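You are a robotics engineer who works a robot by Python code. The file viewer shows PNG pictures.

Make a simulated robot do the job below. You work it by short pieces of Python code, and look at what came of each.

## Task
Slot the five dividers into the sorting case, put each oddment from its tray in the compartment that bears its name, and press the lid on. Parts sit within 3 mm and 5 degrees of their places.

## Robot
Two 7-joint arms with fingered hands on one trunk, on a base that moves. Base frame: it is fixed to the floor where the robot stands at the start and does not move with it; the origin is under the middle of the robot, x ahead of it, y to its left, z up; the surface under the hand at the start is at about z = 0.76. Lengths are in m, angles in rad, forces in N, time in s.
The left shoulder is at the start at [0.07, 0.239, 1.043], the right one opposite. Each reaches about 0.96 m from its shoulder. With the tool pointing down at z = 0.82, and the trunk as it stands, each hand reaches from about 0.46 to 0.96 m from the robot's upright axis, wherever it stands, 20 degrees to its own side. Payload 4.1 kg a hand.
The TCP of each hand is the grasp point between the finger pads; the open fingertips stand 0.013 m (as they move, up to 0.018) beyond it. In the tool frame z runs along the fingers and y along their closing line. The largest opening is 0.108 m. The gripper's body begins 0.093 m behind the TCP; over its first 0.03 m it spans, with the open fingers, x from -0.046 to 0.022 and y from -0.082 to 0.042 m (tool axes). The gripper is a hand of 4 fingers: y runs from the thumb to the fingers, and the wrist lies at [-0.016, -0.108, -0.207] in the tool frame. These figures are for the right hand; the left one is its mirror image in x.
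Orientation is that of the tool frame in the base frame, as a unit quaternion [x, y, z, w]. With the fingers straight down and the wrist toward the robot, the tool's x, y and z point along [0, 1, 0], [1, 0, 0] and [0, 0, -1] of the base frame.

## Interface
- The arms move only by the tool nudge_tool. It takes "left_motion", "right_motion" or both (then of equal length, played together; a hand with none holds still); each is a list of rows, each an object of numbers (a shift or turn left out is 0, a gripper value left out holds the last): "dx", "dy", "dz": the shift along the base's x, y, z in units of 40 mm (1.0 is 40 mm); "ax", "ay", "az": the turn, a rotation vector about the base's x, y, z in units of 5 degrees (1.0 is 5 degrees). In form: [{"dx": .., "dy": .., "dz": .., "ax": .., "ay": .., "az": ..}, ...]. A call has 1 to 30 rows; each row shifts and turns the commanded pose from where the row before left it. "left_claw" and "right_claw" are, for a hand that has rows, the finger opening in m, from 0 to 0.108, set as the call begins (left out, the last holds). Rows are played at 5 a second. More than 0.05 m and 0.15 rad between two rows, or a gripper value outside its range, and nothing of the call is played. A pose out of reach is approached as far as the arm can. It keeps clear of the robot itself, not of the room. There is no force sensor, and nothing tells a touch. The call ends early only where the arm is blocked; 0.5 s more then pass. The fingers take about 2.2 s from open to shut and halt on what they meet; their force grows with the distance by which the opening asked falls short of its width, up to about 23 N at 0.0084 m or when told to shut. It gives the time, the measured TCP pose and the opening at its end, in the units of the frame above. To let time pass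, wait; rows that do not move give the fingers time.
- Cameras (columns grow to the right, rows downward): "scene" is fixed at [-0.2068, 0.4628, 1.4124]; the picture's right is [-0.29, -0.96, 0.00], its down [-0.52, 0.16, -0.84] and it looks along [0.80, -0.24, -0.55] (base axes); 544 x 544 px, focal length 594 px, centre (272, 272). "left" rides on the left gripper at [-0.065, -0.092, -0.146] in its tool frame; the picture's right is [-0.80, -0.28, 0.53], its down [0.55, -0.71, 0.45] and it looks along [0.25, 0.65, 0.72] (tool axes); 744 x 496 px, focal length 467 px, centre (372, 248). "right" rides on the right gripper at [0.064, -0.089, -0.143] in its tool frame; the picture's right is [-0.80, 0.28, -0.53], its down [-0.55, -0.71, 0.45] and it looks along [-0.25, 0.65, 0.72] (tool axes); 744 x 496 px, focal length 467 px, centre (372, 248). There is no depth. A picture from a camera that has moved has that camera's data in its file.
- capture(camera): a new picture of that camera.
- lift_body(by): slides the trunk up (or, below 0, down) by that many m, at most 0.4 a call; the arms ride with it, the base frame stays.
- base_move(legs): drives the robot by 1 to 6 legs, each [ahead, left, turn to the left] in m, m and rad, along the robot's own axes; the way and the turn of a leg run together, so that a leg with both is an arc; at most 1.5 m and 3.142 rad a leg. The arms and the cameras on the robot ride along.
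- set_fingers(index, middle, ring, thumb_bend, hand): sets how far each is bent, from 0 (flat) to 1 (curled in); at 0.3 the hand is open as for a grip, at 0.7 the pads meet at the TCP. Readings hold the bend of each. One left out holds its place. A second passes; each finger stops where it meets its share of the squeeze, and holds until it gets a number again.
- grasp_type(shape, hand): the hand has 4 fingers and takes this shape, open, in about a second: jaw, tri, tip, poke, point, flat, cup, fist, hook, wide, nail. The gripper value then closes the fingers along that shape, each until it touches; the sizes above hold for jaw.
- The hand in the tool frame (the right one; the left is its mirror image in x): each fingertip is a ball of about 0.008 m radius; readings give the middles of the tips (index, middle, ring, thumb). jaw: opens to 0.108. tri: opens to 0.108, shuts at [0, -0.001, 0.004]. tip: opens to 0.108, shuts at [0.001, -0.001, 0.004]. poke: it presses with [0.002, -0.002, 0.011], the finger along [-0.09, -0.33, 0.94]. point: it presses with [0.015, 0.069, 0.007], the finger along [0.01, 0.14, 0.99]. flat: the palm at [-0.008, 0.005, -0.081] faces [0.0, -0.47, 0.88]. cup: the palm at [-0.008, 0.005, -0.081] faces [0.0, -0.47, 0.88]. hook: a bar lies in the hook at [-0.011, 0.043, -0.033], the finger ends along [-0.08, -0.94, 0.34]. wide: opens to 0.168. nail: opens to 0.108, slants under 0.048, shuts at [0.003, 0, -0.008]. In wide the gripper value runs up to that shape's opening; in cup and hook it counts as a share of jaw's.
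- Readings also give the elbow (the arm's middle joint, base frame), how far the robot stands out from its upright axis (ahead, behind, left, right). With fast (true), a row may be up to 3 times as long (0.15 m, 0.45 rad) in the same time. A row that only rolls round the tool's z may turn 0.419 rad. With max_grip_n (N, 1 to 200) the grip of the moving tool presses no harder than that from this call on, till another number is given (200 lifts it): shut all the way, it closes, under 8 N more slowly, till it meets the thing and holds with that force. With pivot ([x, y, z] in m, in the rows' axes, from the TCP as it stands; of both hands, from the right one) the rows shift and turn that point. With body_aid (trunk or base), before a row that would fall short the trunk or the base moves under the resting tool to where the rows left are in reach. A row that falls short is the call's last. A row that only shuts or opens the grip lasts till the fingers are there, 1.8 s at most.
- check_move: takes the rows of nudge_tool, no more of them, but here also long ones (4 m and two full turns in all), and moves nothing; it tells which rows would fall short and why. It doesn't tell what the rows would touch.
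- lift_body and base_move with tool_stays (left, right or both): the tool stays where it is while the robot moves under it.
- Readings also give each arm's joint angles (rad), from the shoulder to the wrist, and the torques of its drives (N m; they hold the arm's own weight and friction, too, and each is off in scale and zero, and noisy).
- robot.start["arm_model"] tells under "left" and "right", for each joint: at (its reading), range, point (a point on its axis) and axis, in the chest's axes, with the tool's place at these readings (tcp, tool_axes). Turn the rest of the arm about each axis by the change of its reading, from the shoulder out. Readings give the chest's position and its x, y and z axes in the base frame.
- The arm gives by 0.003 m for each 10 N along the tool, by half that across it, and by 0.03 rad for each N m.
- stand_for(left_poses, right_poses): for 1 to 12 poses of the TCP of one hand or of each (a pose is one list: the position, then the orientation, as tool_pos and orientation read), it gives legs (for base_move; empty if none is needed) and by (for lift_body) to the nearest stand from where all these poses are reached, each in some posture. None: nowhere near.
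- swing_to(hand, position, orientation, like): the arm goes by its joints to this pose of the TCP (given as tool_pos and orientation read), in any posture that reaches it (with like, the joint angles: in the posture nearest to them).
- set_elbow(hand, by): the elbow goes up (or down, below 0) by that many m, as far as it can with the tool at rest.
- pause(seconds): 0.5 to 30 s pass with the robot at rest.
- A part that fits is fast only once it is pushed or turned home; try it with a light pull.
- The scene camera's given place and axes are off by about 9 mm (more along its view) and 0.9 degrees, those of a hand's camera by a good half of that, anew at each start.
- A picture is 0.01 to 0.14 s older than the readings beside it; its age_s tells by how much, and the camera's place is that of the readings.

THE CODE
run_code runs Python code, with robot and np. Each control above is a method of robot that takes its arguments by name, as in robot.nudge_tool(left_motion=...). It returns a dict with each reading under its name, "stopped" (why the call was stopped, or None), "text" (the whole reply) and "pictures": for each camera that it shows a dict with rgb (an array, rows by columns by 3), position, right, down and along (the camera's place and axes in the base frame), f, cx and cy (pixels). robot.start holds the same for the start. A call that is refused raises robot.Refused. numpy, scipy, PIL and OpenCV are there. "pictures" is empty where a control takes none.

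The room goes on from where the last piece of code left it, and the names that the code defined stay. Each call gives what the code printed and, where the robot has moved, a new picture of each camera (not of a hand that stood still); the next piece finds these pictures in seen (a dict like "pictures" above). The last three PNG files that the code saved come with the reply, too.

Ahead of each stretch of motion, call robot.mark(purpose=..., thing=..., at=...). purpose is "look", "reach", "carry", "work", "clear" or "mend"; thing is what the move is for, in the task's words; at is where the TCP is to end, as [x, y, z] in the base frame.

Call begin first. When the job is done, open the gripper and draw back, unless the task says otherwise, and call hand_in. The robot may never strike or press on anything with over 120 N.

Request:
begin()

```text
The code runs in /workdir/runs/start0.
t: 0.0
left_tool_pos: [0.4562, 0.4963, 1.0161]
left_orientation: [0.707, 0.707, -0.001, -0.001]
left_grip_width: 0.1079
left_shape: jaw
left_bend: [0.3, 0.3, 0.3, 0.3]
left_fingertips: [[-0.0088, 0.0607, 0.0043], [0.0107, 0.062, 0.0043], [0.0276, 0.0622, -0.0003], [0.007, -0.0611, 0.002]]
left_joint angles: [0.009, 1.445, 0.642, 2.26, 1.491, -1.635, 0.613]
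left_joint torques: [6.14, 28.88, 11.59, -0.23, -0.54, 0.63, 0.46]
left_elbow: [0.097, 0.6214, 1.0129]
right_tool_pos: [0.6086, -0.012, 1.0677]
right_orientation: [0.707, 0.708, -0.001, 0.0]
right_grip_width: 0.1078
right_shape: jaw
right_bend: [0.3, 0.3, 0.3, 0.3]
right_fingertips: [[0.0096, 0.061, 0.0039], [-0.0102, 0.0619, 0.0042], [-0.0277, 0.0617, 0.0005], [-0.0071, -0.0603, 0.002]]
right_joint angles: [1.721, 0.737, -0.935, 1.602, -1.915, 1.745, -1.998]
right_joint torques: [24.81, 6.06, 9.29, -2.56, 0.1, -0.5, 0.09]
right_elbow: [0.4406, -0.3404, 1.1772]
trunk travel left (down, up): [-0.55, 0.39]
robot x, y, heading: [0.002, -0.0015, 0.002]
stands out: [0.69, 0.289, 0.698, 0.417]
chest position: [0.0036, 0.0024, 1.0429]
chest axes: [[1.0, 0.0, -0.0034], [0.0, 1.0, -0.0018], [0.0034, 0.0018, 1.0]]
at 0 s; pictures: scene, right, left
```

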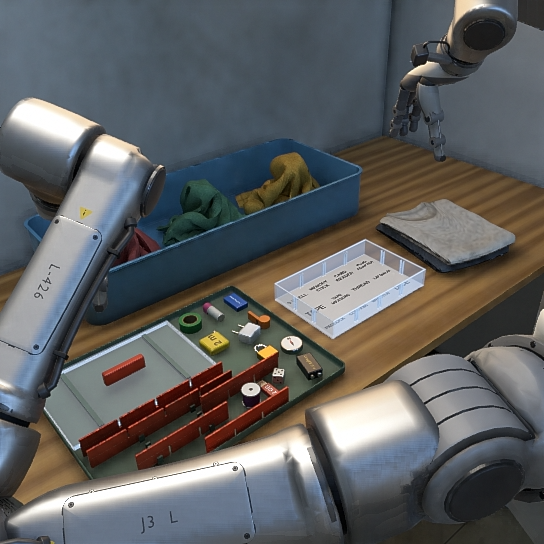

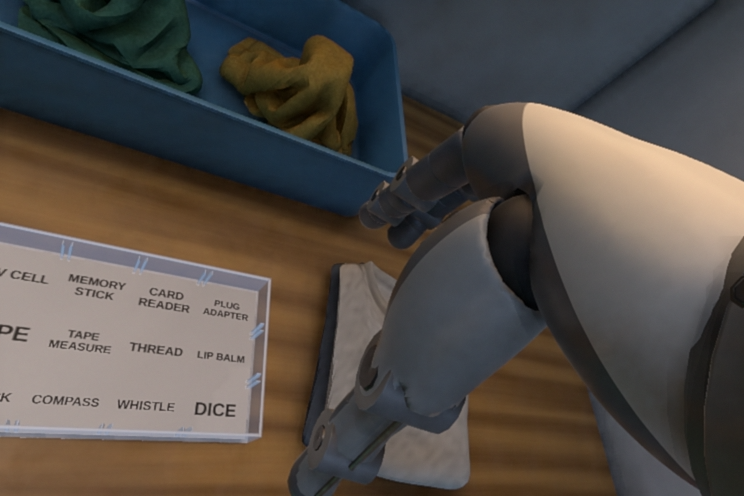

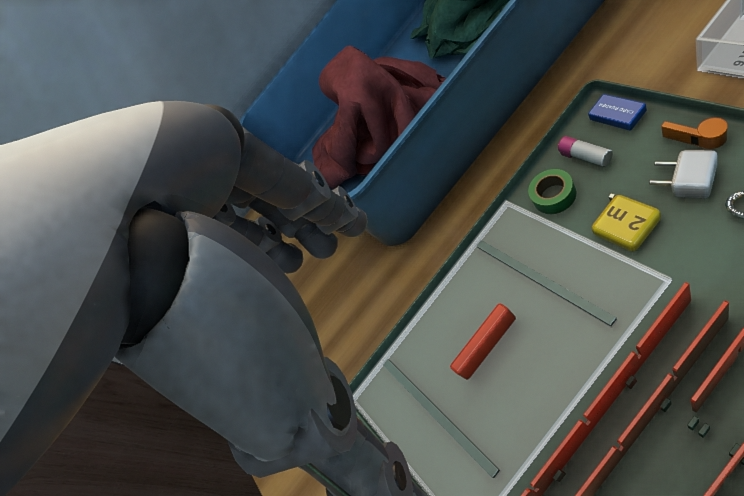

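```python
import numpy as np, cv2, pickle, os
from PIL import Image
S=robot.start
print(S.keys())
for k,v in S['pictures'].items():
    print(k,{a:(b if a!='rgb' else b.shape) for a,b in v.items()})
print(S['arm_model'])
P0=S['pictures']
def crop(p,x0,y0,x1,y1,s,name,grid=True):
    im=p['rgb'][y0:y1,x0:x1]
    im=cv2.resize(im,None,fx=s,fy=s,interpolation=cv2.INTER_CUBIC)
    im=np.ascontiguousarray(im)
    if grid:
        st=10 if s>=6 else (20 if s>=3 else 50)
        for x in range((x0//st+1)*st,x1,st):
            X=int((x-x0+0.5)*s); cv2.line(im,(X,0),(X,8),(255,255,0),1); cv2.putText(im,str(x),(X-12,20),cv2.FONT_HERSHEY_SIMPLEX,0.38,(255,255,0),1)
        for y in range((y0//st+1)*st,y1,st):
            Y=int((y-y0+0.5)*s); cv2.line(im,(0,Y),(8,Y),(255,255,0),1); cv2.putText(im,str(y),(10,Y+4),cv2.FONT_HERSHEY_SIMPLEX,0.38,(255,255,0),1)
    Image.fromarray(im).save(name)
crop(P0['scene'],30,270,360,490,4,'a.png')
crop(P0['scene'],260,225,440,350,7,'b.png')
crop(P0['left'],340,60,744,496,3,'c.png')
```

```text
dict_keys(['stopped', 'text', 't', 'left_tool_pos', 'left_orientation', 'left_grip_width', 'left_shape', 'left_bend', 'left_fingertips', 'left_joint angles', 'left_joint torques', 'left_elbow', 'right_tool_pos', 'right_orientation', 'right_grip_width', 'right_shape', 'right_bend', 'right_fingertips', 'right_joint angles', 'right_joint torques', 'right_elbow', 'trunk travel left (down, up)', 'robot x, y, heading', 'stands out', 'chest position', 'chest axes', 'pictures', 'arm_model'])
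scene {'position': array([-0.2068,  0.4628,  1.4124]), 'right': array([-0.2927, -0.9562,  0.    ]), 'down': array([-0.5233,  0.1602, -0.8369]), 'along': array([ 0.8003, -0.245 , -0.5473]), 'f': 594.2, 'cx': 272.0, 'cy': 272.0, 'age_s': 0.05, 'rgb': (544, 544, 3)}
right {'position': array([0.5191, 0.0531, 1.2114]), 'right': array([ 0.2828, -0.798 ,  0.5322]), 'down': array([-0.7063, -0.5486, -0.4474]), 'along': array([ 0.649 , -0.2494, -0.7188]), 'f': 467.0, 'cx': 372.0, 'cy': 248.0, 'age_s': 0.053, 'rgb': (496, 744, 3)}
left {'position': array([0.3658, 0.4304, 1.1631]), 'right': array([-0.2838, -0.7983, -0.5312]), 'down': array([-0.7068,  0.5485, -0.4467]), 'along': array([ 0.648 ,  0.2487, -0.7199]), 'f': 467.0, 'cx': 372.0, 'cy': 248.0, 'age_s': 0.05, 'rgb': (496, 744, 3)}
{'left': {'at': [0.00873, 1.44583, 0.64228, 2.25933, 1.49051, -1.63485, 0.61279], 'range': [[-1.15192, 2.96706], [-0.40143, 2.56563], [-2.56563, 2.56563], [0.03491, 2.51327], [-2.86234, 2.86234], [-2.00713, 2.00713], [-3.00197, 3.00197]], 'point': [[0.0665, 0.1638, 0.0008], [0.0667, 0.2374, 0.0009], [0.0671, 0.3514, -0.0132], [0.0932, 0.6197, -0.0271], [0.1737, 0.5845, 0.0395], [0.3406, 0.5086, 0.1846], [0.3739, 0.5087, 0.1409]], 'axis': [[0.001, -0.9548, -0.2972], [0.9999, -0.0026, 0.0117], [-0.004, -0.9924, 0.1229], [0.608, -0.1, -0.7876], [-0.6105, 0.5753, -0.5443], [-0.4572, -0.8172, -0.3509], [-0.6063, -0.0023, 0.7952]], 'slides': [False, False, False, False, False, False, False], 'tcp': [0.45, 0.493, -0.0218], 'tool_axes': [[-0.0002, 1.0, 0.0027], [1.0, 0.0002, 0.0057], [0.0057, 0.0027, -1.0]]}, 'right': {'at': [1.72107, 0.73705, -0.93637, 1.60151, -1.9148, 1.74481, -1.99788], 'range': [[-1.15192, 2.96706], [-0.40143, 2.56563], [-2.56563, 2.56563], [0.03491, 2.51327], [-2.86234, 2.86234], [-2.00713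, 2.00713], [-3.00197, 3.00197]], 'point': [[0.0665, -0.1675, 0.0002], [0.0879, -0.2337, 0.0241], [0.1907, -0.2756, 0.0536], [0.4383, -0.3455, 0.1349], [0.49, -0.2615, 0.1843], [0.492, -0.0334, 0.2354], [0.5254, -0.0333, 0.1917]], 'axis': [[-0.001, -0.9559, 0.2938], [0.1528, -0.2905, -0.9446], [0.895, -0.3647, 0.257], [-0.3716, -0.2904, 0.8818], [0.2194, 0.8955, 0.3873], [-0.724, 0.4155, -0.5507], [0.6062, 0.0021, -0.7953]], 'slides': [False, False, False, False, False, False, False], 'tcp': [0.6014, -0.0167, 0.0291], 'tool_axes': [[-0.0001, 1.0, 0.0026], [1.0, 0.0001, 0.0055], [0.0055, 0.0026, -1.0]]}}
at 0 s; pictures: a.png, b.png, c.png
```

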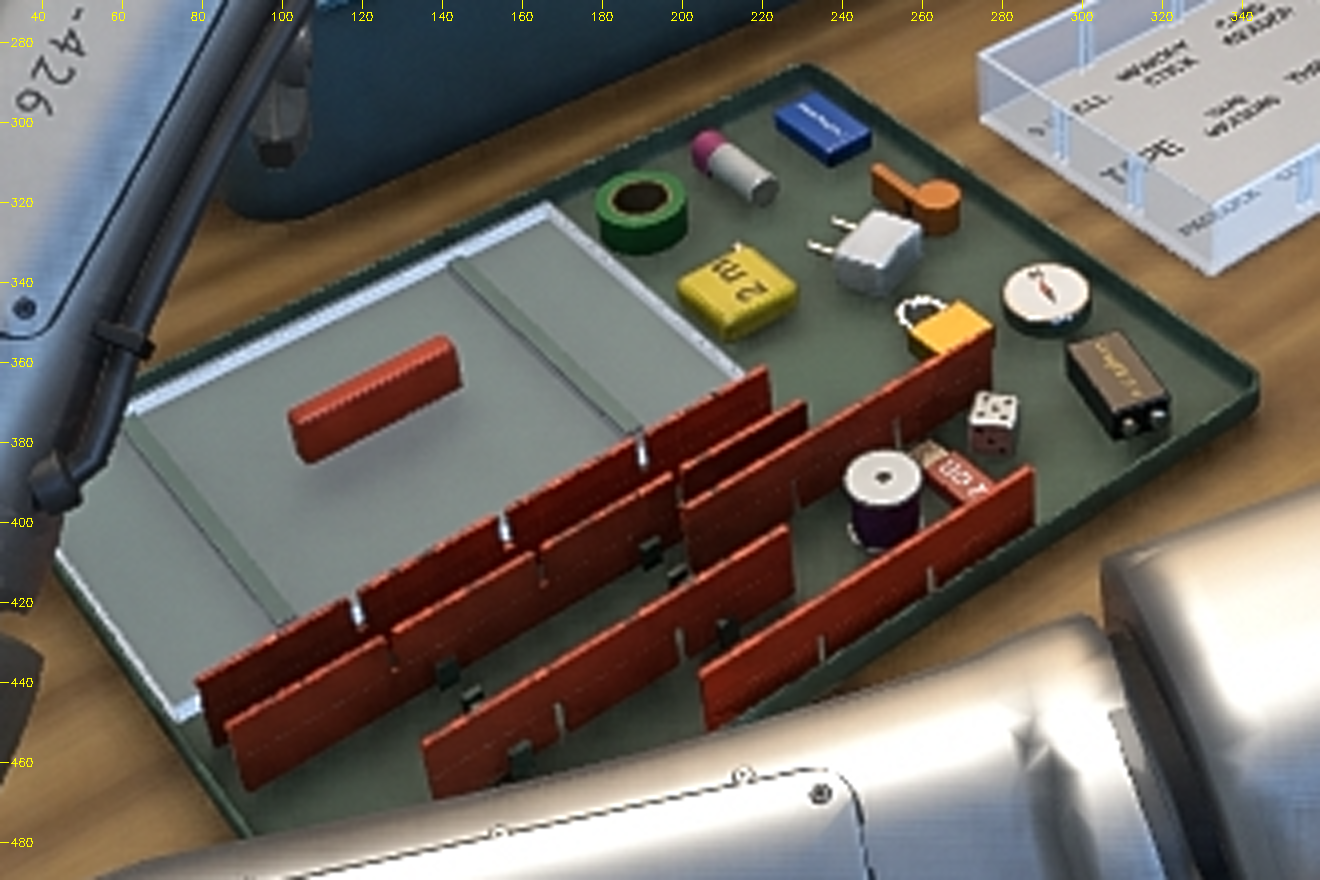

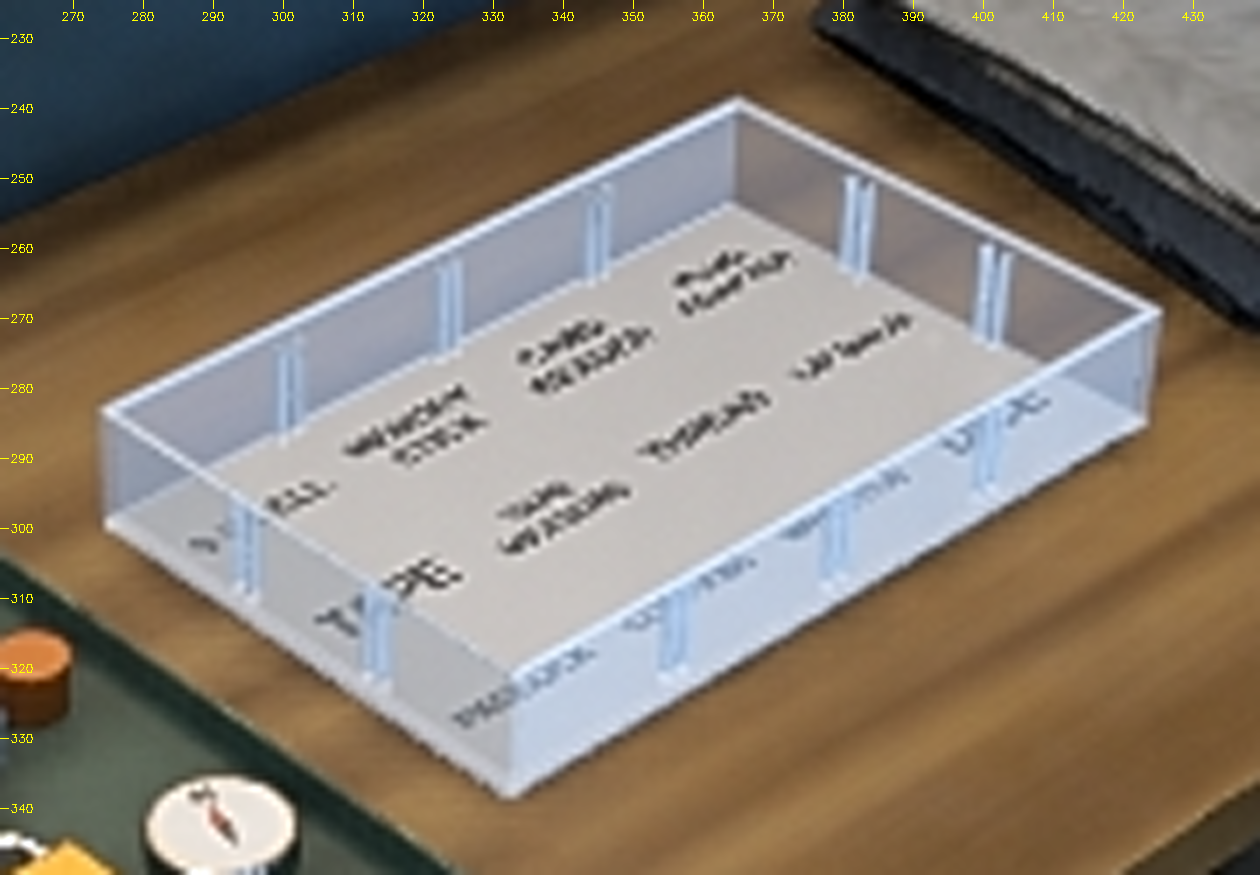

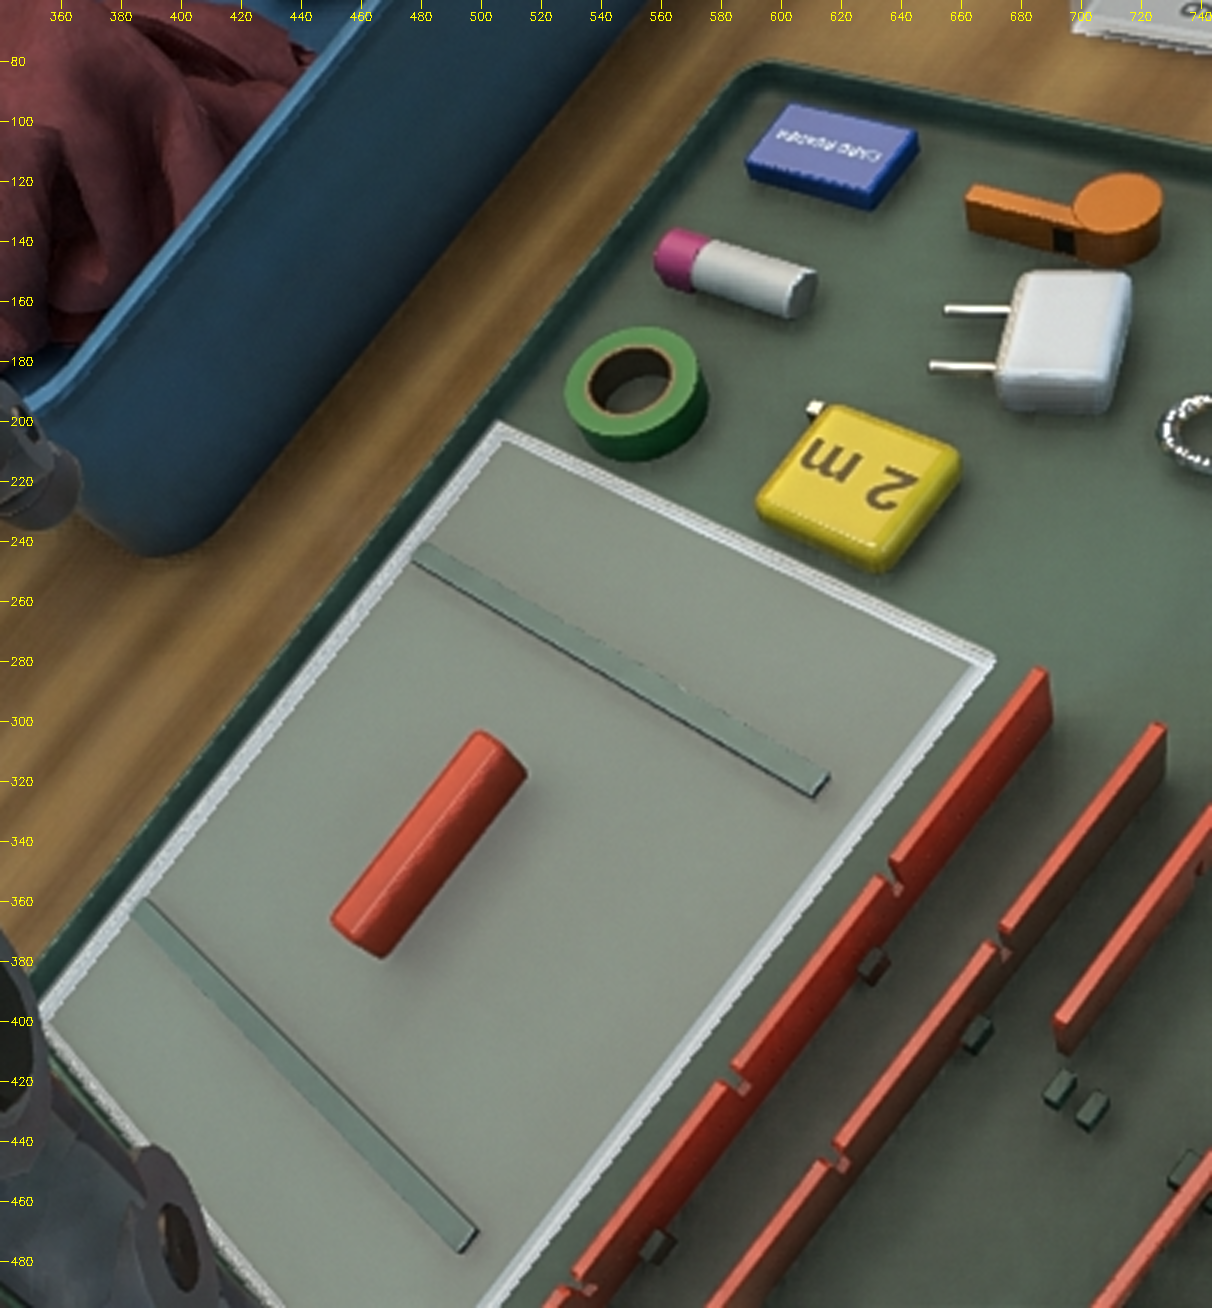

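```python
def ray(p,u,v):
    d=p['along']+p['right']*(u-p['cx'])/p['f']+p['down']*(v-p['cy'])/p['f']
    return np.array(p['position']),d/np.linalg.norm(d)
def onz(p,u,v,z):
    o,d=ray(p,u,v); return o+d*(z-o[2])/d[2]
def proj(p,X):
    X=np.atleast_2d(X)-p['position']
    zz=X@p['along']
    return np.squeeze(np.stack([p['cx']+p['f']*(X@p['right'])/zz,p['cy']+p['f']*(X@p['down'])/zz],-1))
def tri(obs):
    A=np.zeros((3,3));b=np.zeros(3)
    for p,u,v in obs:
        o,d=ray(p,u,v);M=np.eye(3)-np.outer(d,d);A+=M;b+=M@o
    X=np.linalg.solve(A,b)
    return X,[np.round(proj(p,X)-(u,v),1) for p,u,v in obs]
np.set_printoptions(precision=4,suppress=True,linewidth=160)
sc,L,Rr=P0['scene'],P0['left'],P0['right']
print('case far right top',tri([(sc,365,238.7),(Rr,270.5,278.5)]))
print('case near right top',tri([(sc,425.3,269),(Rr,261,436)]))
print('case far left top',tri([(sc,274.3,283),(L,697,39)]))
print('case far left bot',tri([(sc,274.5,299.5),(L,698,70)]))
print('lid corner',tri([(sc,166.5,320.5),(L,506,201)]))
print('long1 right end top',tri([(sc,220.5,361.5),(L,686.5,283)]))
print('long2 right end top',tri([(sc,230,370),(L,726,301.5)]))
print('short left end top',tri([(sc,200.5,397),(L,693,399)]))
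for n,(u,v) in dict(fl=(274.3,283),fr=(365,238.7),nr=(425.3,269),nl=(332.5,321)).items(): print(n,onz(sc,u,v,0.795))
for n,(u,v) in dict(fl=(274.5,299.5),nr=(423.3,285.3),nl=(332.5,338.5)).items(): print(n,onz(sc,u,v,0.76))
for n,(u,v) in dict(l1a=(220.5,361.5),l1b=(79,440),l2a=(230,370),l2b=(86.5,450.5),s1a=(277.5,349.5),s1b=(200.5,397),s2a=(226,401),s2b=(135.5,455),s3a=(287,386.5),s3b=(205,437.5)).items(): print(n,onz(sc,u,v,0.795))
crop(P0['right'],0,200,300,460,4,'a.png')
crop(P0['left'],644,0,744,120,8,'b.png')
```

```text
case far right top (array([ 0.758 , -0.0135,  0.8082]), [array([-8.7, -3.5]), array([ 6.5, 18.3])])
case near right top (array([ 0.6302, -0.0792,  0.7937]), [array([-11. ,  -0.7]), array([12.7, 20.5])])
case far left top (array([0.7218, 0.1739, 0.7503]), [array([-0. ,  0.1]), array([ 0.1, -0.2])])
case far left bot (array([0.7205, 0.1745, 0.7102]), [array([-0.4,  0.4]), array([ 0.6, -1.1])])
lid corner (array([0.7073, 0.402 , 0.7184]), [array([-5. ,  0.4]), array([ 7.6, -3.9])])
long1 right end top (array([0.5118, 0.3355, 0.7631]), [array([-3.2,  1.3]), array([ 6.6, -4.5])])
long2 right end top (array([0.4858, 0.3254, 0.7648]), [array([-3. ,  1.3]), array([ 6.6, -4.5])])
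short left end top (array([0.4374, 0.3842, 0.7696]), [array([-4.5,  1.1]), array([10. , -4.5])])
fl [0.6593 0.1932 0.795 ]
fr [ 0.7603 -0.0352  0.795 ]
nr [ 0.6202 -0.0971  0.795 ]
nl [0.5218 0.1331 0.795 ]
fl [0.6558 0.1938 0.76  ]
nr [ 0.6162 -0.0961  0.76  ]
nl [0.5178 0.1326 0.76  ]
l1a [0.478  0.3363 0.795 ]
l1b [0.3819 0.5501 0.795 ]
l2a [0.4551 0.3268 0.795 ]
l2b [0.3609 0.5414 0.795 ]
s1a [0.4791 0.2437 0.795 ]
s1b [0.4124 0.3807 0.795 ]
s2a [0.394  0.3475 0.795 ]
s2b [0.3349 0.4812 0.795 ]
s3a [0.3962 0.2552 0.795 ]
s3b [0.3371 0.3896 0.795 ]
at 0 s; pictures: a.png, b.png
```

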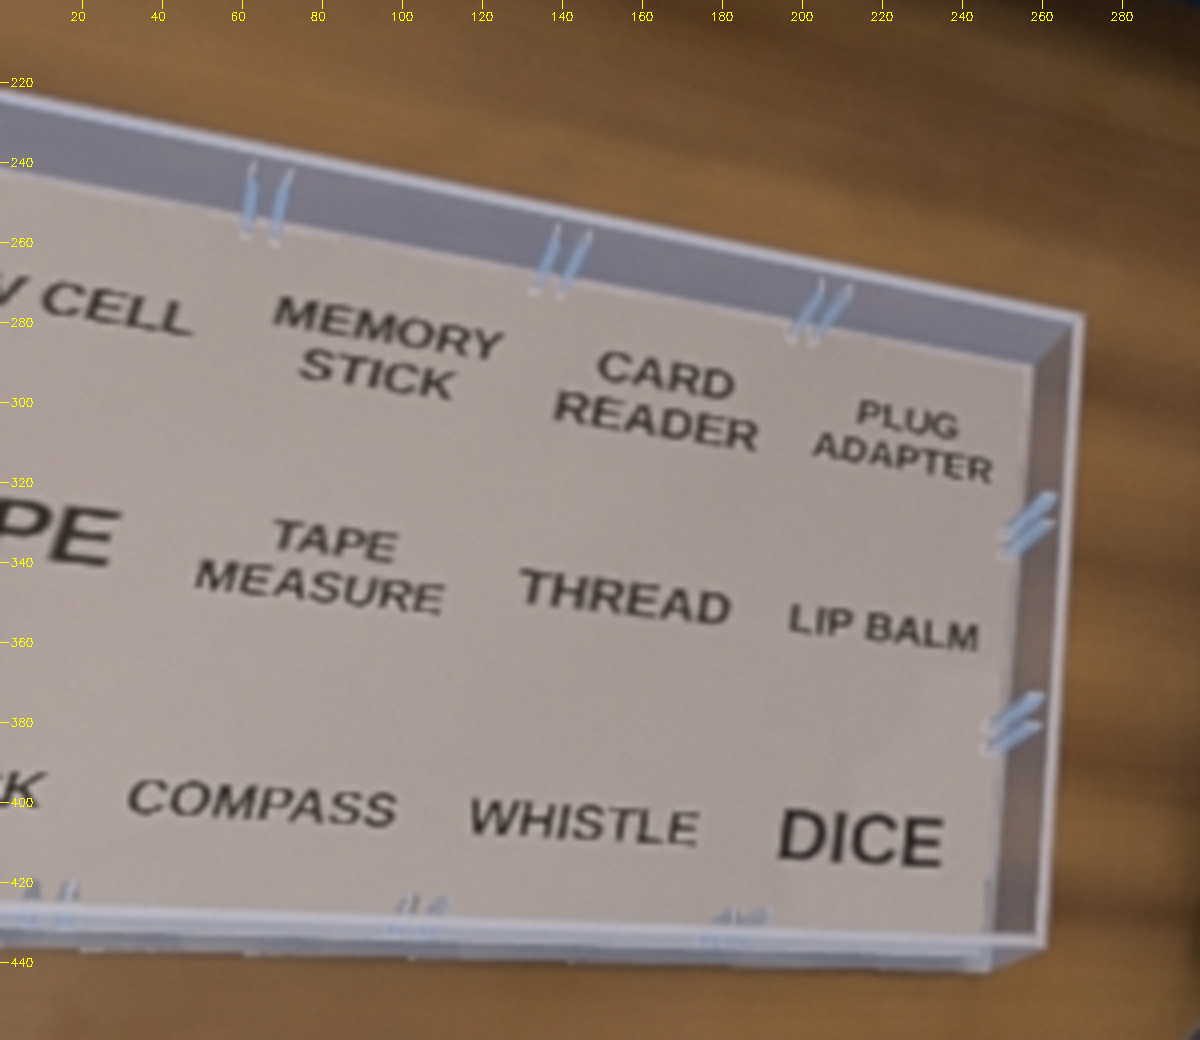

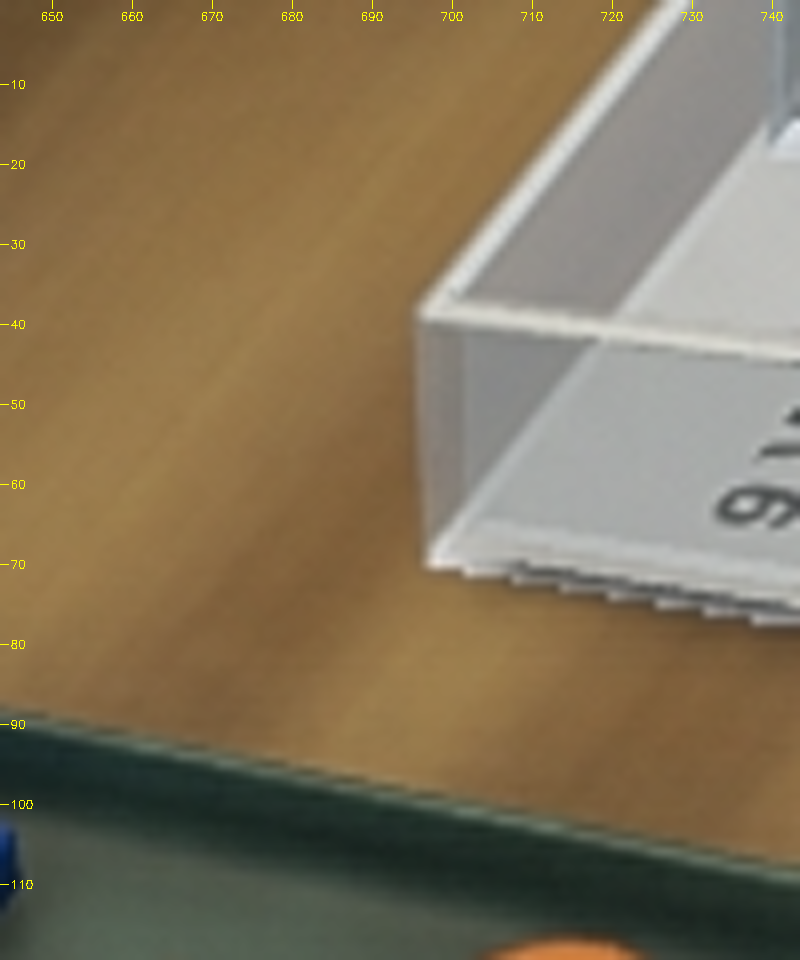

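```python
from scipy.spatial.transform import Rotation as Rot
print({k:S[k] for k in ['left_tool_pos','left_orientation','right_tool_pos','right_orientation']})
def tips(r,h):
    R=Rot.from_quat(r[h+'_orientation']).as_matrix()
    return np.array(r[h+'_tool_pos'])+np.array(r[h+'_fingertips'])@R.T
def view(p,x0,y0,x1,y1,s,pts=(),circ=(),lines=(),gain=1.0,grid=True):
    im=p['rgb'][y0:y1,x0:x1].astype(np.float32)
    if gain!=1: im=255*(im/255)**(1/gain)
    im=cv2.resize(im,None,fx=s,fy=s,interpolation=cv2.INTER_CUBIC)
    im=np.ascontiguousarray(np.clip(im,0,255).astype(np.uint8))
    T=lambda q:(int(round((q[0]-x0+0.5)*s*16-8)),int(round((q[1]-y0+0.5)*s*16-8)))
    if grid:
        st=10 if s>=5 else (20 if s>=2.5 else 50)
        for x in range((x0//st+1)*st,x1,st):
            X=int((x-x0+0.5)*s); cv2.line(im,(X,0),(X,8),(255,255,0),1); cv2.putText(im,str(x),(X-12,20),cv2.FONT_HERSHEY_SIMPLEX,0.38,(255,255,0),1)
        for y in range((y0//st+1)*st,y1,st):
            Y=int((y-y0+0.5)*s); cv2.line(im,(0,Y),(8,Y),(255,255,0),1); cv2.putText(im,str(y),(10,Y+4),cv2.FONT_HERSHEY_SIMPLEX,0.38,(255,255,0),1)
    for q in pts: cv2.circle(im,T(q),32,(0,255,0),-1,cv2.LINE_AA,4)
    for q,r in circ: cv2.circle(im,T(q),int(r*s*16),(0,255,0),1,cv2.LINE_AA,4)
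    for a,b in lines:
        if max(abs(np.r_[a,b]))<5000: cv2.line(im,T(a),T(b),(0,255,0),1,cv2.LINE_AA,4)
    return im
def save(name,*ims):
    H=max(i.shape[0] for i in ims)
    Image.fromarray(np.hstack([np.pad(i,((0,H-i.shape[0]),(0,4),(0,0))) for i in ims])).save(name)
def balls(p,X,r=0.008): return [(proj(p,x),p['f']*r/((x-p['position'])@p['along'])) for x in X]
save('a.png',view(sc,370,20,490,180,6,circ=balls(sc,tips(S,'right')),gain=1.5),view(sc,60,230,140,330,6,circ=balls(sc,tips(S,'left')),gain=1.5))
save('b.png',view(L,220,150,450,496,3,circ=balls(L,tips(S,'left')),gain=1.5),view(Rr,270,150,500,496,3,circ=balls(Rr,tips(S,'right')),gain=1.5))
print(proj(sc,tips(S,'right')),proj(sc,tips(S,'left')),proj(L,tips(S,'left')),proj(Rr,tips(S,'right')))
```

```text
{'left_tool_pos': [0.4562, 0.4963, 1.0161], 'left_orientation': [0.707, 0.707, -0.001, -0.001], 'right_tool_pos': [0.6086, -0.012, 1.0677], 'right_orientation': [0.707, 0.708, -0.001, 0.0]}
[[383.1612 129.5009]
 [393.4879 128.2963]
 [403.0669 125.1786]
 [428.2588 153.245 ]] [[ 95.4615 242.4999]
 [ 80.2916 244.2035]
 [ 66.3791 243.0209]
 [ 86.8474 293.2888]] [[355.1069 231.5141]
 [322.7283 252.0589]
 [290.1714 266.5184]
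 [412.6194 525.6394]] [[389.5402 226.9714]
 [422.3641 249.1045]
 [455.0087 265.8104]
 [333.9358 525.5119]]
at 0 s; pictures: a.png, b.png
```

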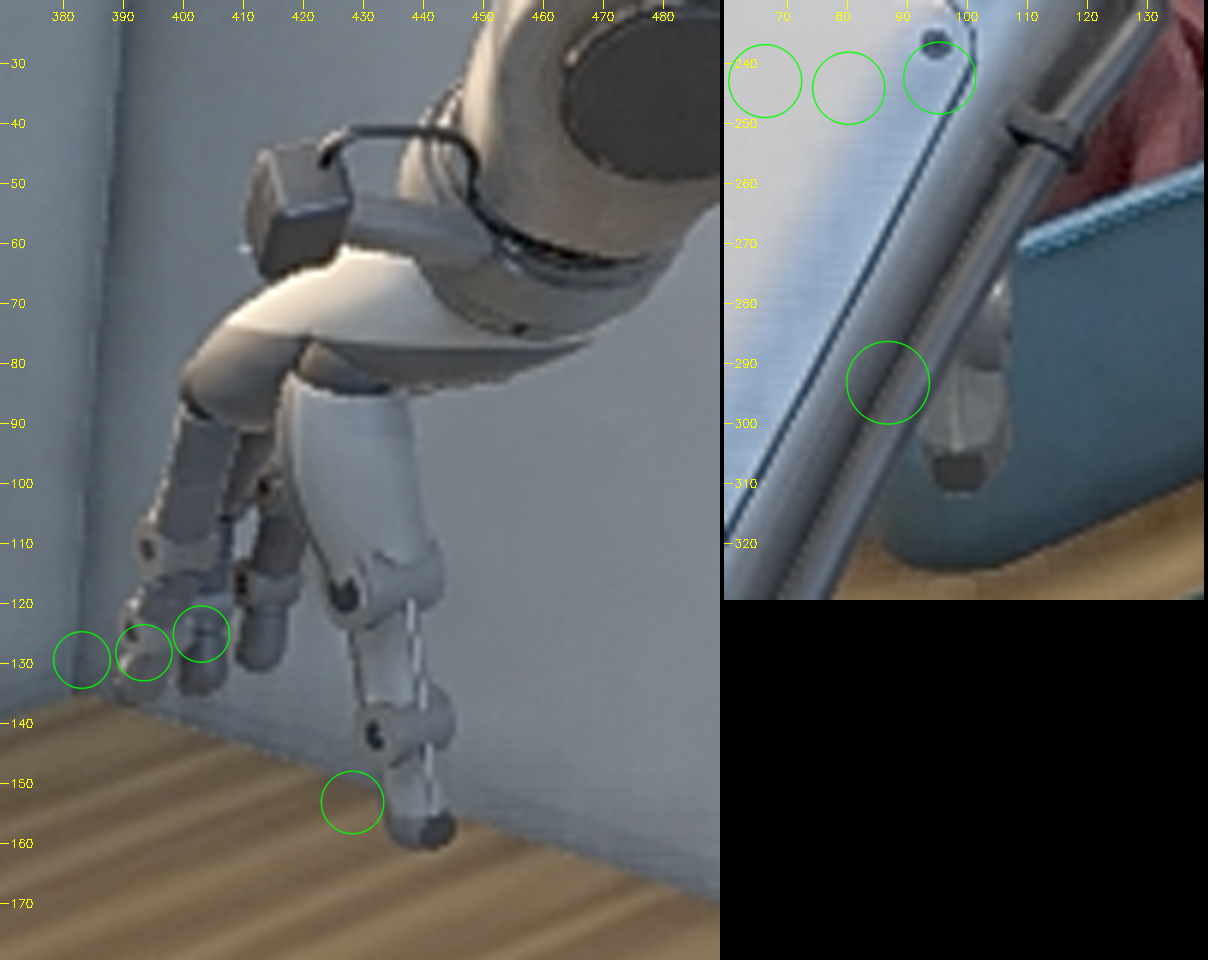

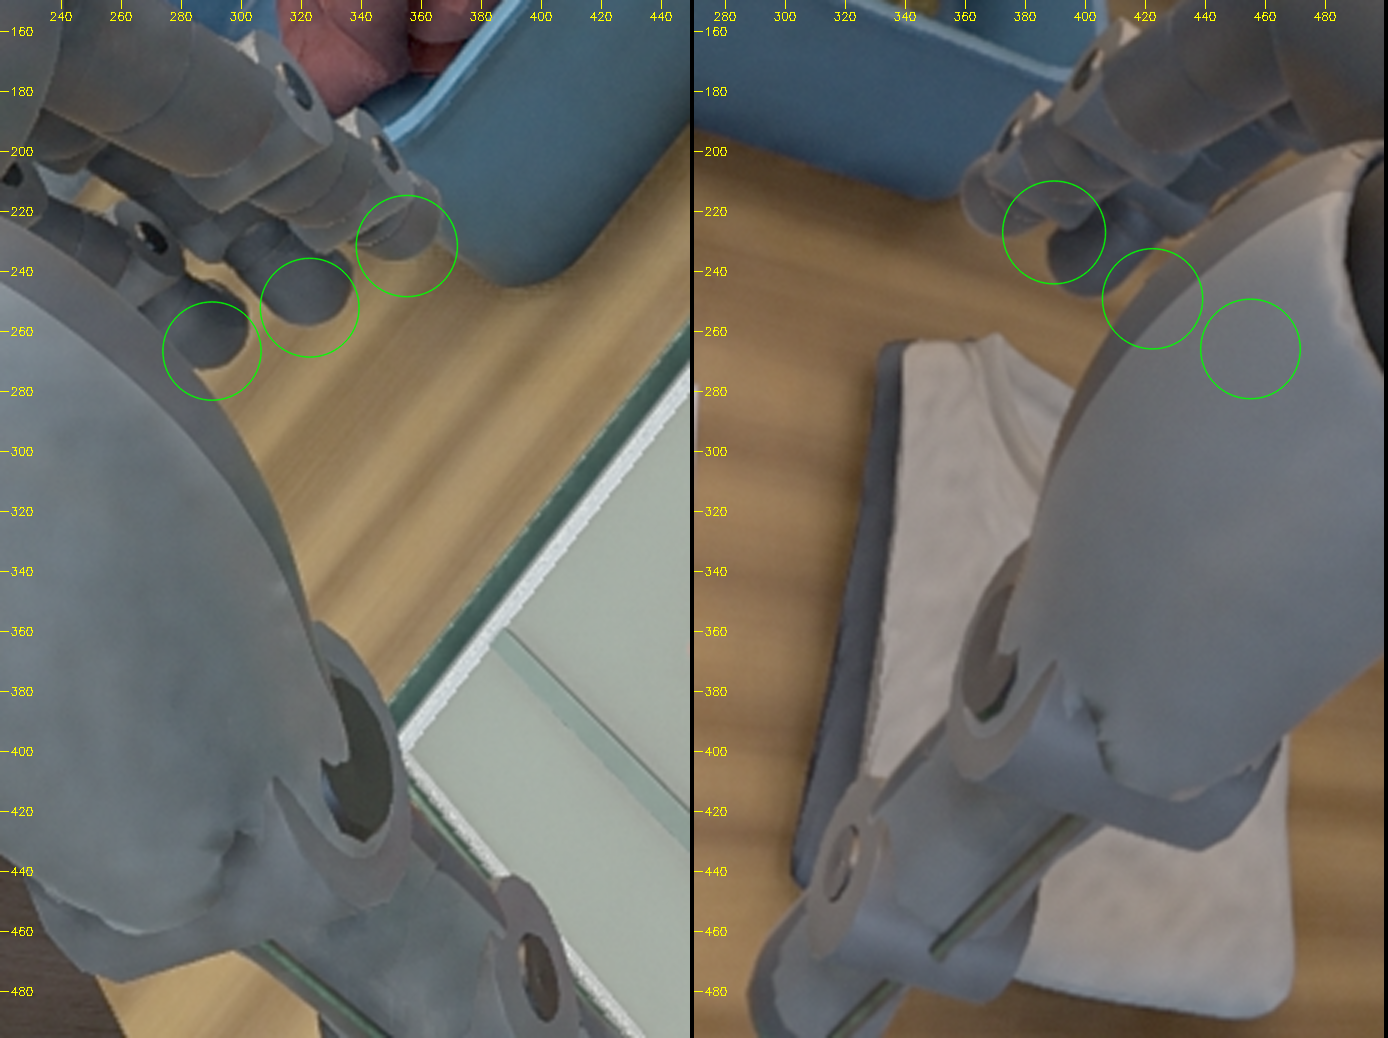

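```python
from scipy.optimize import least_squares
# ---- generic bundle adjustment
PAR={}; PRI={}
def par(n,v,s=None):
    PAR[n]=np.atleast_1d(np.array(v,float)).copy()
    PRI[n]=(PAR[n].copy(),np.ones_like(PAR[n])*(s if s is not None else 1.0))
par('scene',np.zeros(6),np.r_[.009,.009,.014,[.016]*3])
par('left',np.zeros(6),np.r_[.005,.005,.008,[.01]*3]); par('right',np.zeros(6),np.r_[.005,.005,.008,[.01]*3])
PICS={}
def addpic(name,p,cam):
    PICS[name]=dict(p,cam=cam)
    if cam!='scene': par('n_'+name,np.zeros(6),np.r_[[.0004]*3,[.0012]*3])
def cam(name,Q=None,noise=True):
    Q=Q or PAR; p=PICS[name]; d=Q[p['cam']]
    if noise and 'n_'+name in Q: d=d+Q['n_'+name]
    M=np.stack([p['right'],p['down'],p['along']],1)
    U,_,Vt=np.linalg.svd(M); M=U@Vt
    M2=M@Rot.from_rotvec(d[3:]).as_matrix()
    return dict(p,position=p['position']+M@d[:3],right=M2[:,0],down=M2[:,1],along=M2[:,2])
OBS=[]   # (pic, fn(Q)->3D, u,v,sigma)
def ob(pic,fn,u,v,s=0.7,tag=''): OBS.append((pic,fn,u,v,s,tag))
LOBS=[]  # (pic, fnA, fnB, pts Nx2, sigma) points on a projected line
def solve(free=None,verbose=True):
    names=[n for n in PAR if free is None or n in free]
    sz=[len(PAR[n]) for n in names]; off=np.r_[0,np.cumsum(sz)]
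    def unpack(x):
        Q=dict(PAR)
        for n,a,b in zip(names,off[:-1],off[1:]): Q[n]=x[a:b]
        return Q
    def res(x):
        Q=unpack(x); C={}
        def c(n):
            if n not in C: C[n]=cam(n,Q)
            return C[n]
        r=[(Q[n]-PRI[n][0])/PRI[n][1] for n in names]
        for pic,fn,u,v,s,tag in OBS: r.append((proj(c(pic),fn(Q))-(u,v))/s)
        for pic,fa,fb,pts,s,tag in LOBS:
            cc=c(pic); n=np.cross(fa(Q)-cc['position'],fb(Q)-cc['position'])
            l=np.array([n@cc['right'],n@cc['down'],n@cc['along']*cc['f']]); l/=np.hypot(l[0],l[1])
            r.append(((pts-(cc['cx'],cc['cy']))@l[:2]+l[2])/s)
        return np.concatenate(r)
    x0=np.concatenate([PAR[n] for n in names])
    o=least_squares(res,x0,loss='soft_l1',f_scale=2.5,x_scale=np.concatenate([np.minimum(PRI[n][1],.01) for n in names]),max_nfev=40)
    Q=unpack(o.x); PAR.update({n:Q[n].copy() for n in names})
    sd=np.sqrt(np.diag(np.linalg.inv(o.jac.T@o.jac))); global SD
    SD={n:sd[a:b] for n,a,b in zip(names,off[:-1],off[1:])}
    if verbose:
        print('cost',o.cost,len(o.fun))
        for pic,fn,u,v,s,tag in OBS:
            e=proj(cam(pic),fn(PAR))-(u,v)
            if np.abs(e).max()>2*s: print(' big',pic,tag,u,v,e.round(1))
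def show(*ns):
    for n in ns: print(n,PAR[n],'+-',SD.get(n))
addpic('s0',sc,'scene');addpic('l0',L,'left');addpic('r0',Rr,'right')
const=lambda X:(lambda Q:X)
tR,tL=tips(S,'right'),tips(S,'left')
for X,q in zip(tR,[(392.7,132),(403,131),(412.7,127),(439.5,155.5)]): ob('s0',const(X),*q,1.0,'tip')
ob('s0',const(tL[3]),99,305,1.5,'tip')
for X,q in zip(tL,[(350,222),(321.5,243),(287.5,257.5)]): ob('l0',const(X),*q,2.0,'tip')
for X,q in zip(tR,[(372.5,213),(402,233.5)]): ob('r0',const(X),*q,2.0,'tip')
par('z0',0.76,0.01)
par('case',[0.64,0.05,0.415]); par('cdim',[0.25,0.153,0.037])
def frame(c):  # e1: away from robot, e2: to the left
    return np.array([np.cos(c[2]),np.sin(c[2]),0]),np.array([-np.sin(c[2]),np.cos(c[2]),0])
def casept(Q,a,b,z):
    e1,e2=frame(Q['case']); return np.r_[Q['case'][:2],Q['z0'][0]+z]+a*e1+b*e2
def cc(sa,sb,top): return lambda Q:casept(Q,sa*Q['cdim'][1]/2,sb*Q['cdim'][0]/2,top*Q['cdim'][2])
ob('s0',cc(1,1,1),273.8,282.7);ob('s0',cc(1,-1,1),365,238);ob('s0',cc(-1,-1,1),425.6,268.8);ob('s0',cc(-1,1,1),332.5,321.3,1.0)
ob('s0',cc(1,1,0),274.2,299.7);ob('s0',cc(-1,-1,0),423.3,285.3);ob('s0',cc(-1,1,0),332.3,338.7)
ob('r0',cc(1,-1,1),270.6,278);ob('r0',cc(-1,-1,1),261.3,436.3);ob('r0',cc(-1,-1,0),247,442.5,1.0)
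ob('l0',cc(1,1,1),695.3,39.3);ob('l0',cc(1,1,0),696.8,70.6)
# dividers in the tray: x,y,yaw ; dims
par('ddim',[0.238,0.147,0.004]); par('dtop',0.036)
par('l1',[0.43,0.44,0.415]);par('l2',[0.41,0.43,0.415]);par('s1',[0.446,0.31,0.44]);par('s2',[0.365,0.41,0.415]);par('s3',[0.367,0.32,0.415])
def dpt(Q,n,a,b,dz=0):
    e1,e2=frame(Q[n]); return np.r_[Q[n][:2],Q['z0'][0]+Q['dtop'][0]+dz]+a*e1+b*e2
def dend(n,s): return lambda Q:dpt(Q,n,0,s*Q['ddim'][0 if n[0]=='l' else 1]/2)
for n,s,u,v in [('l1',-1,220.5,361.5),('l1',1,79,439.7),('l2',-1,230,370),('l2',1,86.5,450.3),('s1',-1,277,349.7),('s1',1,200.5,397),('s2',-1,226,401),('s2',1,135.5,455),('s3',-1,287,386.3),('s3',1,205,437.5)]: ob('s0',dend(n,s),u,v,0.8,n)
ob('l0',dend('l1',-1),686.5,282.7);ob('l0',dend('l2',-1),726.3,301.3);ob('l0',dend('s1',1),692.7,400)
par('notch',0.06)
def dnotch(n,k): return lambda Q:dpt(Q,n,0,k*Q['notch'][0])
for n,k,u,v in [('l1',-1,635,349),('l1',0,582.7,417.5),('l1',1,529.5,487),('l2',-1,672.5,372),('l2',0,616.5,443.5)]: ob('l0',dnotch(n,k),u,v,0.8,'notch')
for n,k,u,v in [('l1',-1,189,378.7),('l1',0,154.7,398),('l1',1,117.5,418.5),('l2',-1,198.5,387.5),('l2',0,163.7,407),('l2',1,126.3,428)]: ob('s0',dnotch(n,k),u,v,0.8,'notch')
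par('lid',[0.54,0.47,0.415]); par('ldim',[0.256,0.16,0.014])
def lidpt(Q,a,b,z):
    e1,e2=frame(Q['lid']); return np.r_[Q['lid'][:2],Q['z0'][0]+z]+a*e1+b*e2
def lc(sa,sb): return lambda Q:lidpt(Q,sa*Q['ldim'][1]/2,sb*Q['ldim'][0]/2,Q['ldim'][2])
ob('l0',lc(1,-1),505.5,200,1.0,'lid');ob('l0',lc(-1,-1),671.5,278.5,1.0,'lid');ob('l0',lc(1,1),352.5,397,1.5,'lid');ob('s0',lc(1,-1),166.5,320,1.0,'lid');ob('s0',lc(-1,1),73.5,448.5,1.5,'lid')
solve()
show('scene','left','right','z0','case','cdim','ddim','dtop','notch','l1','l2','s1','s2','s3','lid','ldim')
```

```text
cost 12.253655873648887 165
scene [ 0.     -0.0089  0.0033  0.0006 -0.0194  0.018 ] +- [0.0052 0.0041 0.0037 0.0047 0.0054 0.003 ]
left [ 0.0023  0.0037  0.0012 -0.0026 -0.0046 -0.0013] +- [0.0018 0.0014 0.003  0.0057 0.0064 0.0042]
right [ 0.0064  0.0045 -0.0125 -0.0137  0.0085 -0.0036] +- [0.0019 0.002  0.0053 0.0075 0.0075 0.006 ]
z0 [0.7637] +- [0.0039]
case [0.6505 0.0695 0.4023] +- [0.0041 0.0022 0.0052]
cdim [0.2449 0.1543 0.0378] +- [0.0019 0.0014 0.0009]
ddim [0.235  0.1472 0.004 ] +- [0.0018 0.0015 1.    ]
dtop [0.0371] +- [0.003]
notch [0.0594] +- [0.0005]
l1 [0.4476 0.4605 0.4098] +- [0.0026 0.0013 0.0051]
l2 [0.4251 0.4507 0.4045] +- [0.0025 0.0013 0.0055]
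s1 [0.4599 0.3302 0.4354] +- [0.0028 0.0011 0.0135]
s2 [0.3804 0.4306 0.4088] +- [0.0025 0.0014 0.0141]
s3 [0.3813 0.3386 0.4109] +- [0.0025 0.0014 0.0138]
lid [0.5383 0.4983 0.4085] +- [0.0036 0.0018 0.0061]
ldim [0.2484 0.1629 0.0092] +- [0.0028 0.0023 0.0043]
at 0 s; pictures: none, as the robot has not moved
```

```python
def Rdown(yaw,tilt=0,roll=0):
    R0=Rot.from_matrix(np.array([[0,1,0],[1,0,0],[0,0,-1.]]).T)
    return Rot.from_euler('z',yaw)*R0*Rot.from_euler('x',tilt)*Rot.from_euler('y',roll)
def meas(r,h): return np.array(r[h+'_tool_pos']),Rot.from_quat(r[h+'_orientation'])
CMD={h:meas(S,h) for h in ('left','right')}
LAST=S
def curve(start,wps,blend=0.03):
    # dense path through waypoints with rounded corners; param = 'length' (m, 1 rad = 0.33 m)
    P=[start[0]]+[np.array(w[0],float) for w in wps]; Rs=[start[1]]
    for w in wps: Rs.append(w[1] if w[1] is not None else Rs[-1])
    V=np.array([np.r_[p,0.33*(R*Rs[0].inv()).as_rotvec()] for p,R in zip(P,Rs)])
    pts=[V[0]]
    for i in range(1,len(V)-1):
        a,b=V[i]-V[i-1],V[i+1]-V[i]; la,lb=np.linalg.norm(a),np.linalg.norm(b)
        bl=wps[i-1][2] if len(wps[i-1])>2 else blend
        A=V[i]-a/la*min(bl,la/2); B=V[i]+b/lb*min(bl,lb/2)
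        pts+=list(np.linspace(pts[-1],A,20)[1:])
        for t in np.linspace(0,1,20)[1:]: pts.append((1-t)**2*A+2*t*(1-t)*V[i]+t*t*B)
    pts+=list(np.linspace(pts[-1],V[-1],20)[1:]); pts=np.array(pts)
    d=np.diff(pts,axis=0); s=np.r_[0,np.cumsum(np.maximum(np.linalg.norm(d[:,:3],axis=1),np.linalg.norm(d[:,3:],axis=1))+1e-12)]
    return pts,s,Rs[0]
def profile(n,ramp=2.5):
    t=np.arange(n)+0.5; v=np.minimum(1,np.minimum(t,n-t)/ramp); return np.r_[0,np.cumsum(v)]/v.sum()
def nrows(length,step,ramp=2.5):
    n=1
    while np.diff(profile(n,ramp)).max()*length>step: n+=1
    return n
def mkrows(start,wps,n=None,step=0.04,blend=0.03):
    pts,s,R0=curve(start,wps,blend)
    n=n or nrows(s[-1],step)
    q=np.array([np.interp(profile(n)*s[-1],s,pts[:,k]) for k in range(6)]).T
    poses=[(x[:3],Rot.from_rotvec(x[3:]/0.33)*R0) for x in q]; rows=[]
    for (p0,r0),(p1,r1) in zip(poses,poses[1:]):
        d=(p1-p0)/0.04; w=(r1*r0.inv()).as_rotvec()/np.radians(5)
        rows.append({k:float(round(v,5)) for k,v in zip(['dx','dy','dz','ax','ay','az'],np.r_[d,w])})
    return rows,poses
LOG=[]
def report(r,hs=('left',)):
    for h in hs:
        p,R=meas(r,h)
        print(h,'t',r['t'],'pos',p,'err mm',((p-CMD[h][0])*1000).round(1),'rot err mrad',((R*CMD[h][1].inv()).as_rotvec()*1000).round(1),'grip',r[h+'_grip_width'],'stopped',r['stopped'])
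def go(left=None,right=None,lc=None,rc=None,step=0.04,n=None,blend=0.03,check=False,hold=0,**kw):
    global LAST
    W={h:w for h,w in (('left',left),('right',right)) if w}
    n=n or max(len(mkrows(CMD[h],w,None,step,blend)[0]) for h,w in W.items())
    args={};ends={}
    for h,w in W.items():
        rows,poses=mkrows(CMD[h],w,n,step,blend); args[h+'_motion']=rows+[{'dx':0.0}]*hold; ends[h]=poses[-1]
    if check:
        r=robot.check_move(**args); print(n,'rows',r['text']); return r
    if lc is not None: args['left_claw']=lc
    if rc is not None: args['right_claw']=rc
    r=robot.nudge_tool(**args,**kw); CMD.update(ends); LAST=r; LOG.append(r); report(r,list(W)); return r
def cpos(a,b,z): return casept(PAR,a,b,z)
def fakecam(h,p,R):
    p0,R0=meas(S,h); c=cam(h[0]+'0',noise=False); D=R*R0.inv()
    return dict(c,position=p+D.apply(c['position']-p0),right=D.apply(c['right']),down=D.apply(c['down']),along=D.apply(c['along']))
def caselines(c):
    K=[(1,1),(1,-1),(-1,-1),(-1,1)]; out=[]
    for i in range(4):
        a,b=K[i],K[(i+1)%4]
        out+=[(proj(c,cc(*a,t)(PAR)),proj(c,cc(*b,t)(PAR))) for t in (0,1)]+[(proj(c,cc(*a,0)(PAR)),proj(c,cc(*a,1)(PAR)))]
    return out
RV=(cpos(-0.01,-0.275,0.135),Rdown(np.radians(66)))
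fc=fakecam('right',*RV)
im1=view(Rr,0,0,744,496,1,lines=caselines(fc))
G1=dpt(PAR,'l1',0,0.018); Y1=PAR['l1'][2]
LV=(np.r_[G1[:2],0.90],Rdown(Y1))
fl=fakecam('left',*LV)
im2=view(L,0,0,744,496,1,lines=caselines(fl)+[(proj(fl,dend(n,1)(PAR)),proj(fl,dend(n,-1)(PAR))) for n in ['l1','l2','s1','s2','s3']])
save('a.png',im1,im2)
print(RV[0],fc['position'])
go(left=[LV],right=[RV],check=True)
go(left=[LV,(G1,None),LV,(cpos(0.024,0.018,0.09),None),(cpos(0.024,0.018,0.03),None)],check=True,n=30)
go(left=[(dpt(PAR,'s3',0,0),Rdown(Y1)),(dpt(PAR,'s3',0,0,.1),Rdown(Y1)),(cpos(0,-0.06,0.09),Rdown(Y1-np.pi/2)),(cpos(0,-0.06,0.03),None)],check=True,n=30)
```

```text
[ 0.749  -0.1875  0.8987] [ 0.6533 -0.2534  1.0527]
12 rows right hand would fall short: row 7, 8, 9, 10, 11, 12 (row 7: joint 7 at its end (1 is at the shoulder); short by 0.008 m and 0.035 rad; another posture of the arm reaches the last pose; with body_aid the robot looks for a place from which the rows are in reach)
left fingertips at the last pose, as now bent (base frame): [[0.5, 0.492, 0.897], [0.493, 0.51, 0.897], [0.486, 0.527, 0.901], [0.382, 0.458, 0.899]]
right fingertips at the last pose, as now bent (base frame): [[0.764, -0.13, 0.896], [0.782, -0.137, 0.896], [0.798, -0.145, 0.9], [0.729, -0.248, 0.898]]
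30 rows left hand would fall short: row 22, 23, 24, 25, 26, 27, 28, 29 (row 22: joint 1, 2 at its end (1 is at the shoulder); short by 0.03 m and 0.0 rad; another posture of the arm reaches the last pose; with body_aid the robot looks for a place from which the rows are in reach)
left fingertips at the last pose, as now bent (base frame): [[0.724, 0.111, 0.79], [0.717, 0.129, 0.79], [0.71, 0.145, 0.794], [0.606, 0.077, 0.792]]
30 rows left hand would fall short: row 5, 6, 7, 8, 9, 10, 23, 24, 25, 26, 27, 28, 29 (row 5: joint 4 at its end (1 is at the shoulder); short by 0.03 m and 0.035 rad; another posture of the arm reaches the last pose; with body_aid the robot looks for a place from which the rows are in reach)
left fingertips at the last pose, as now bent (base frame): [[0.689, -0.046, 0.791], [0.707, -0.039, 0.791], [0.723, -0.032, 0.795], [0.655, 0.073, 0.793]]
at 0 s; pictures: scene, a.png
```

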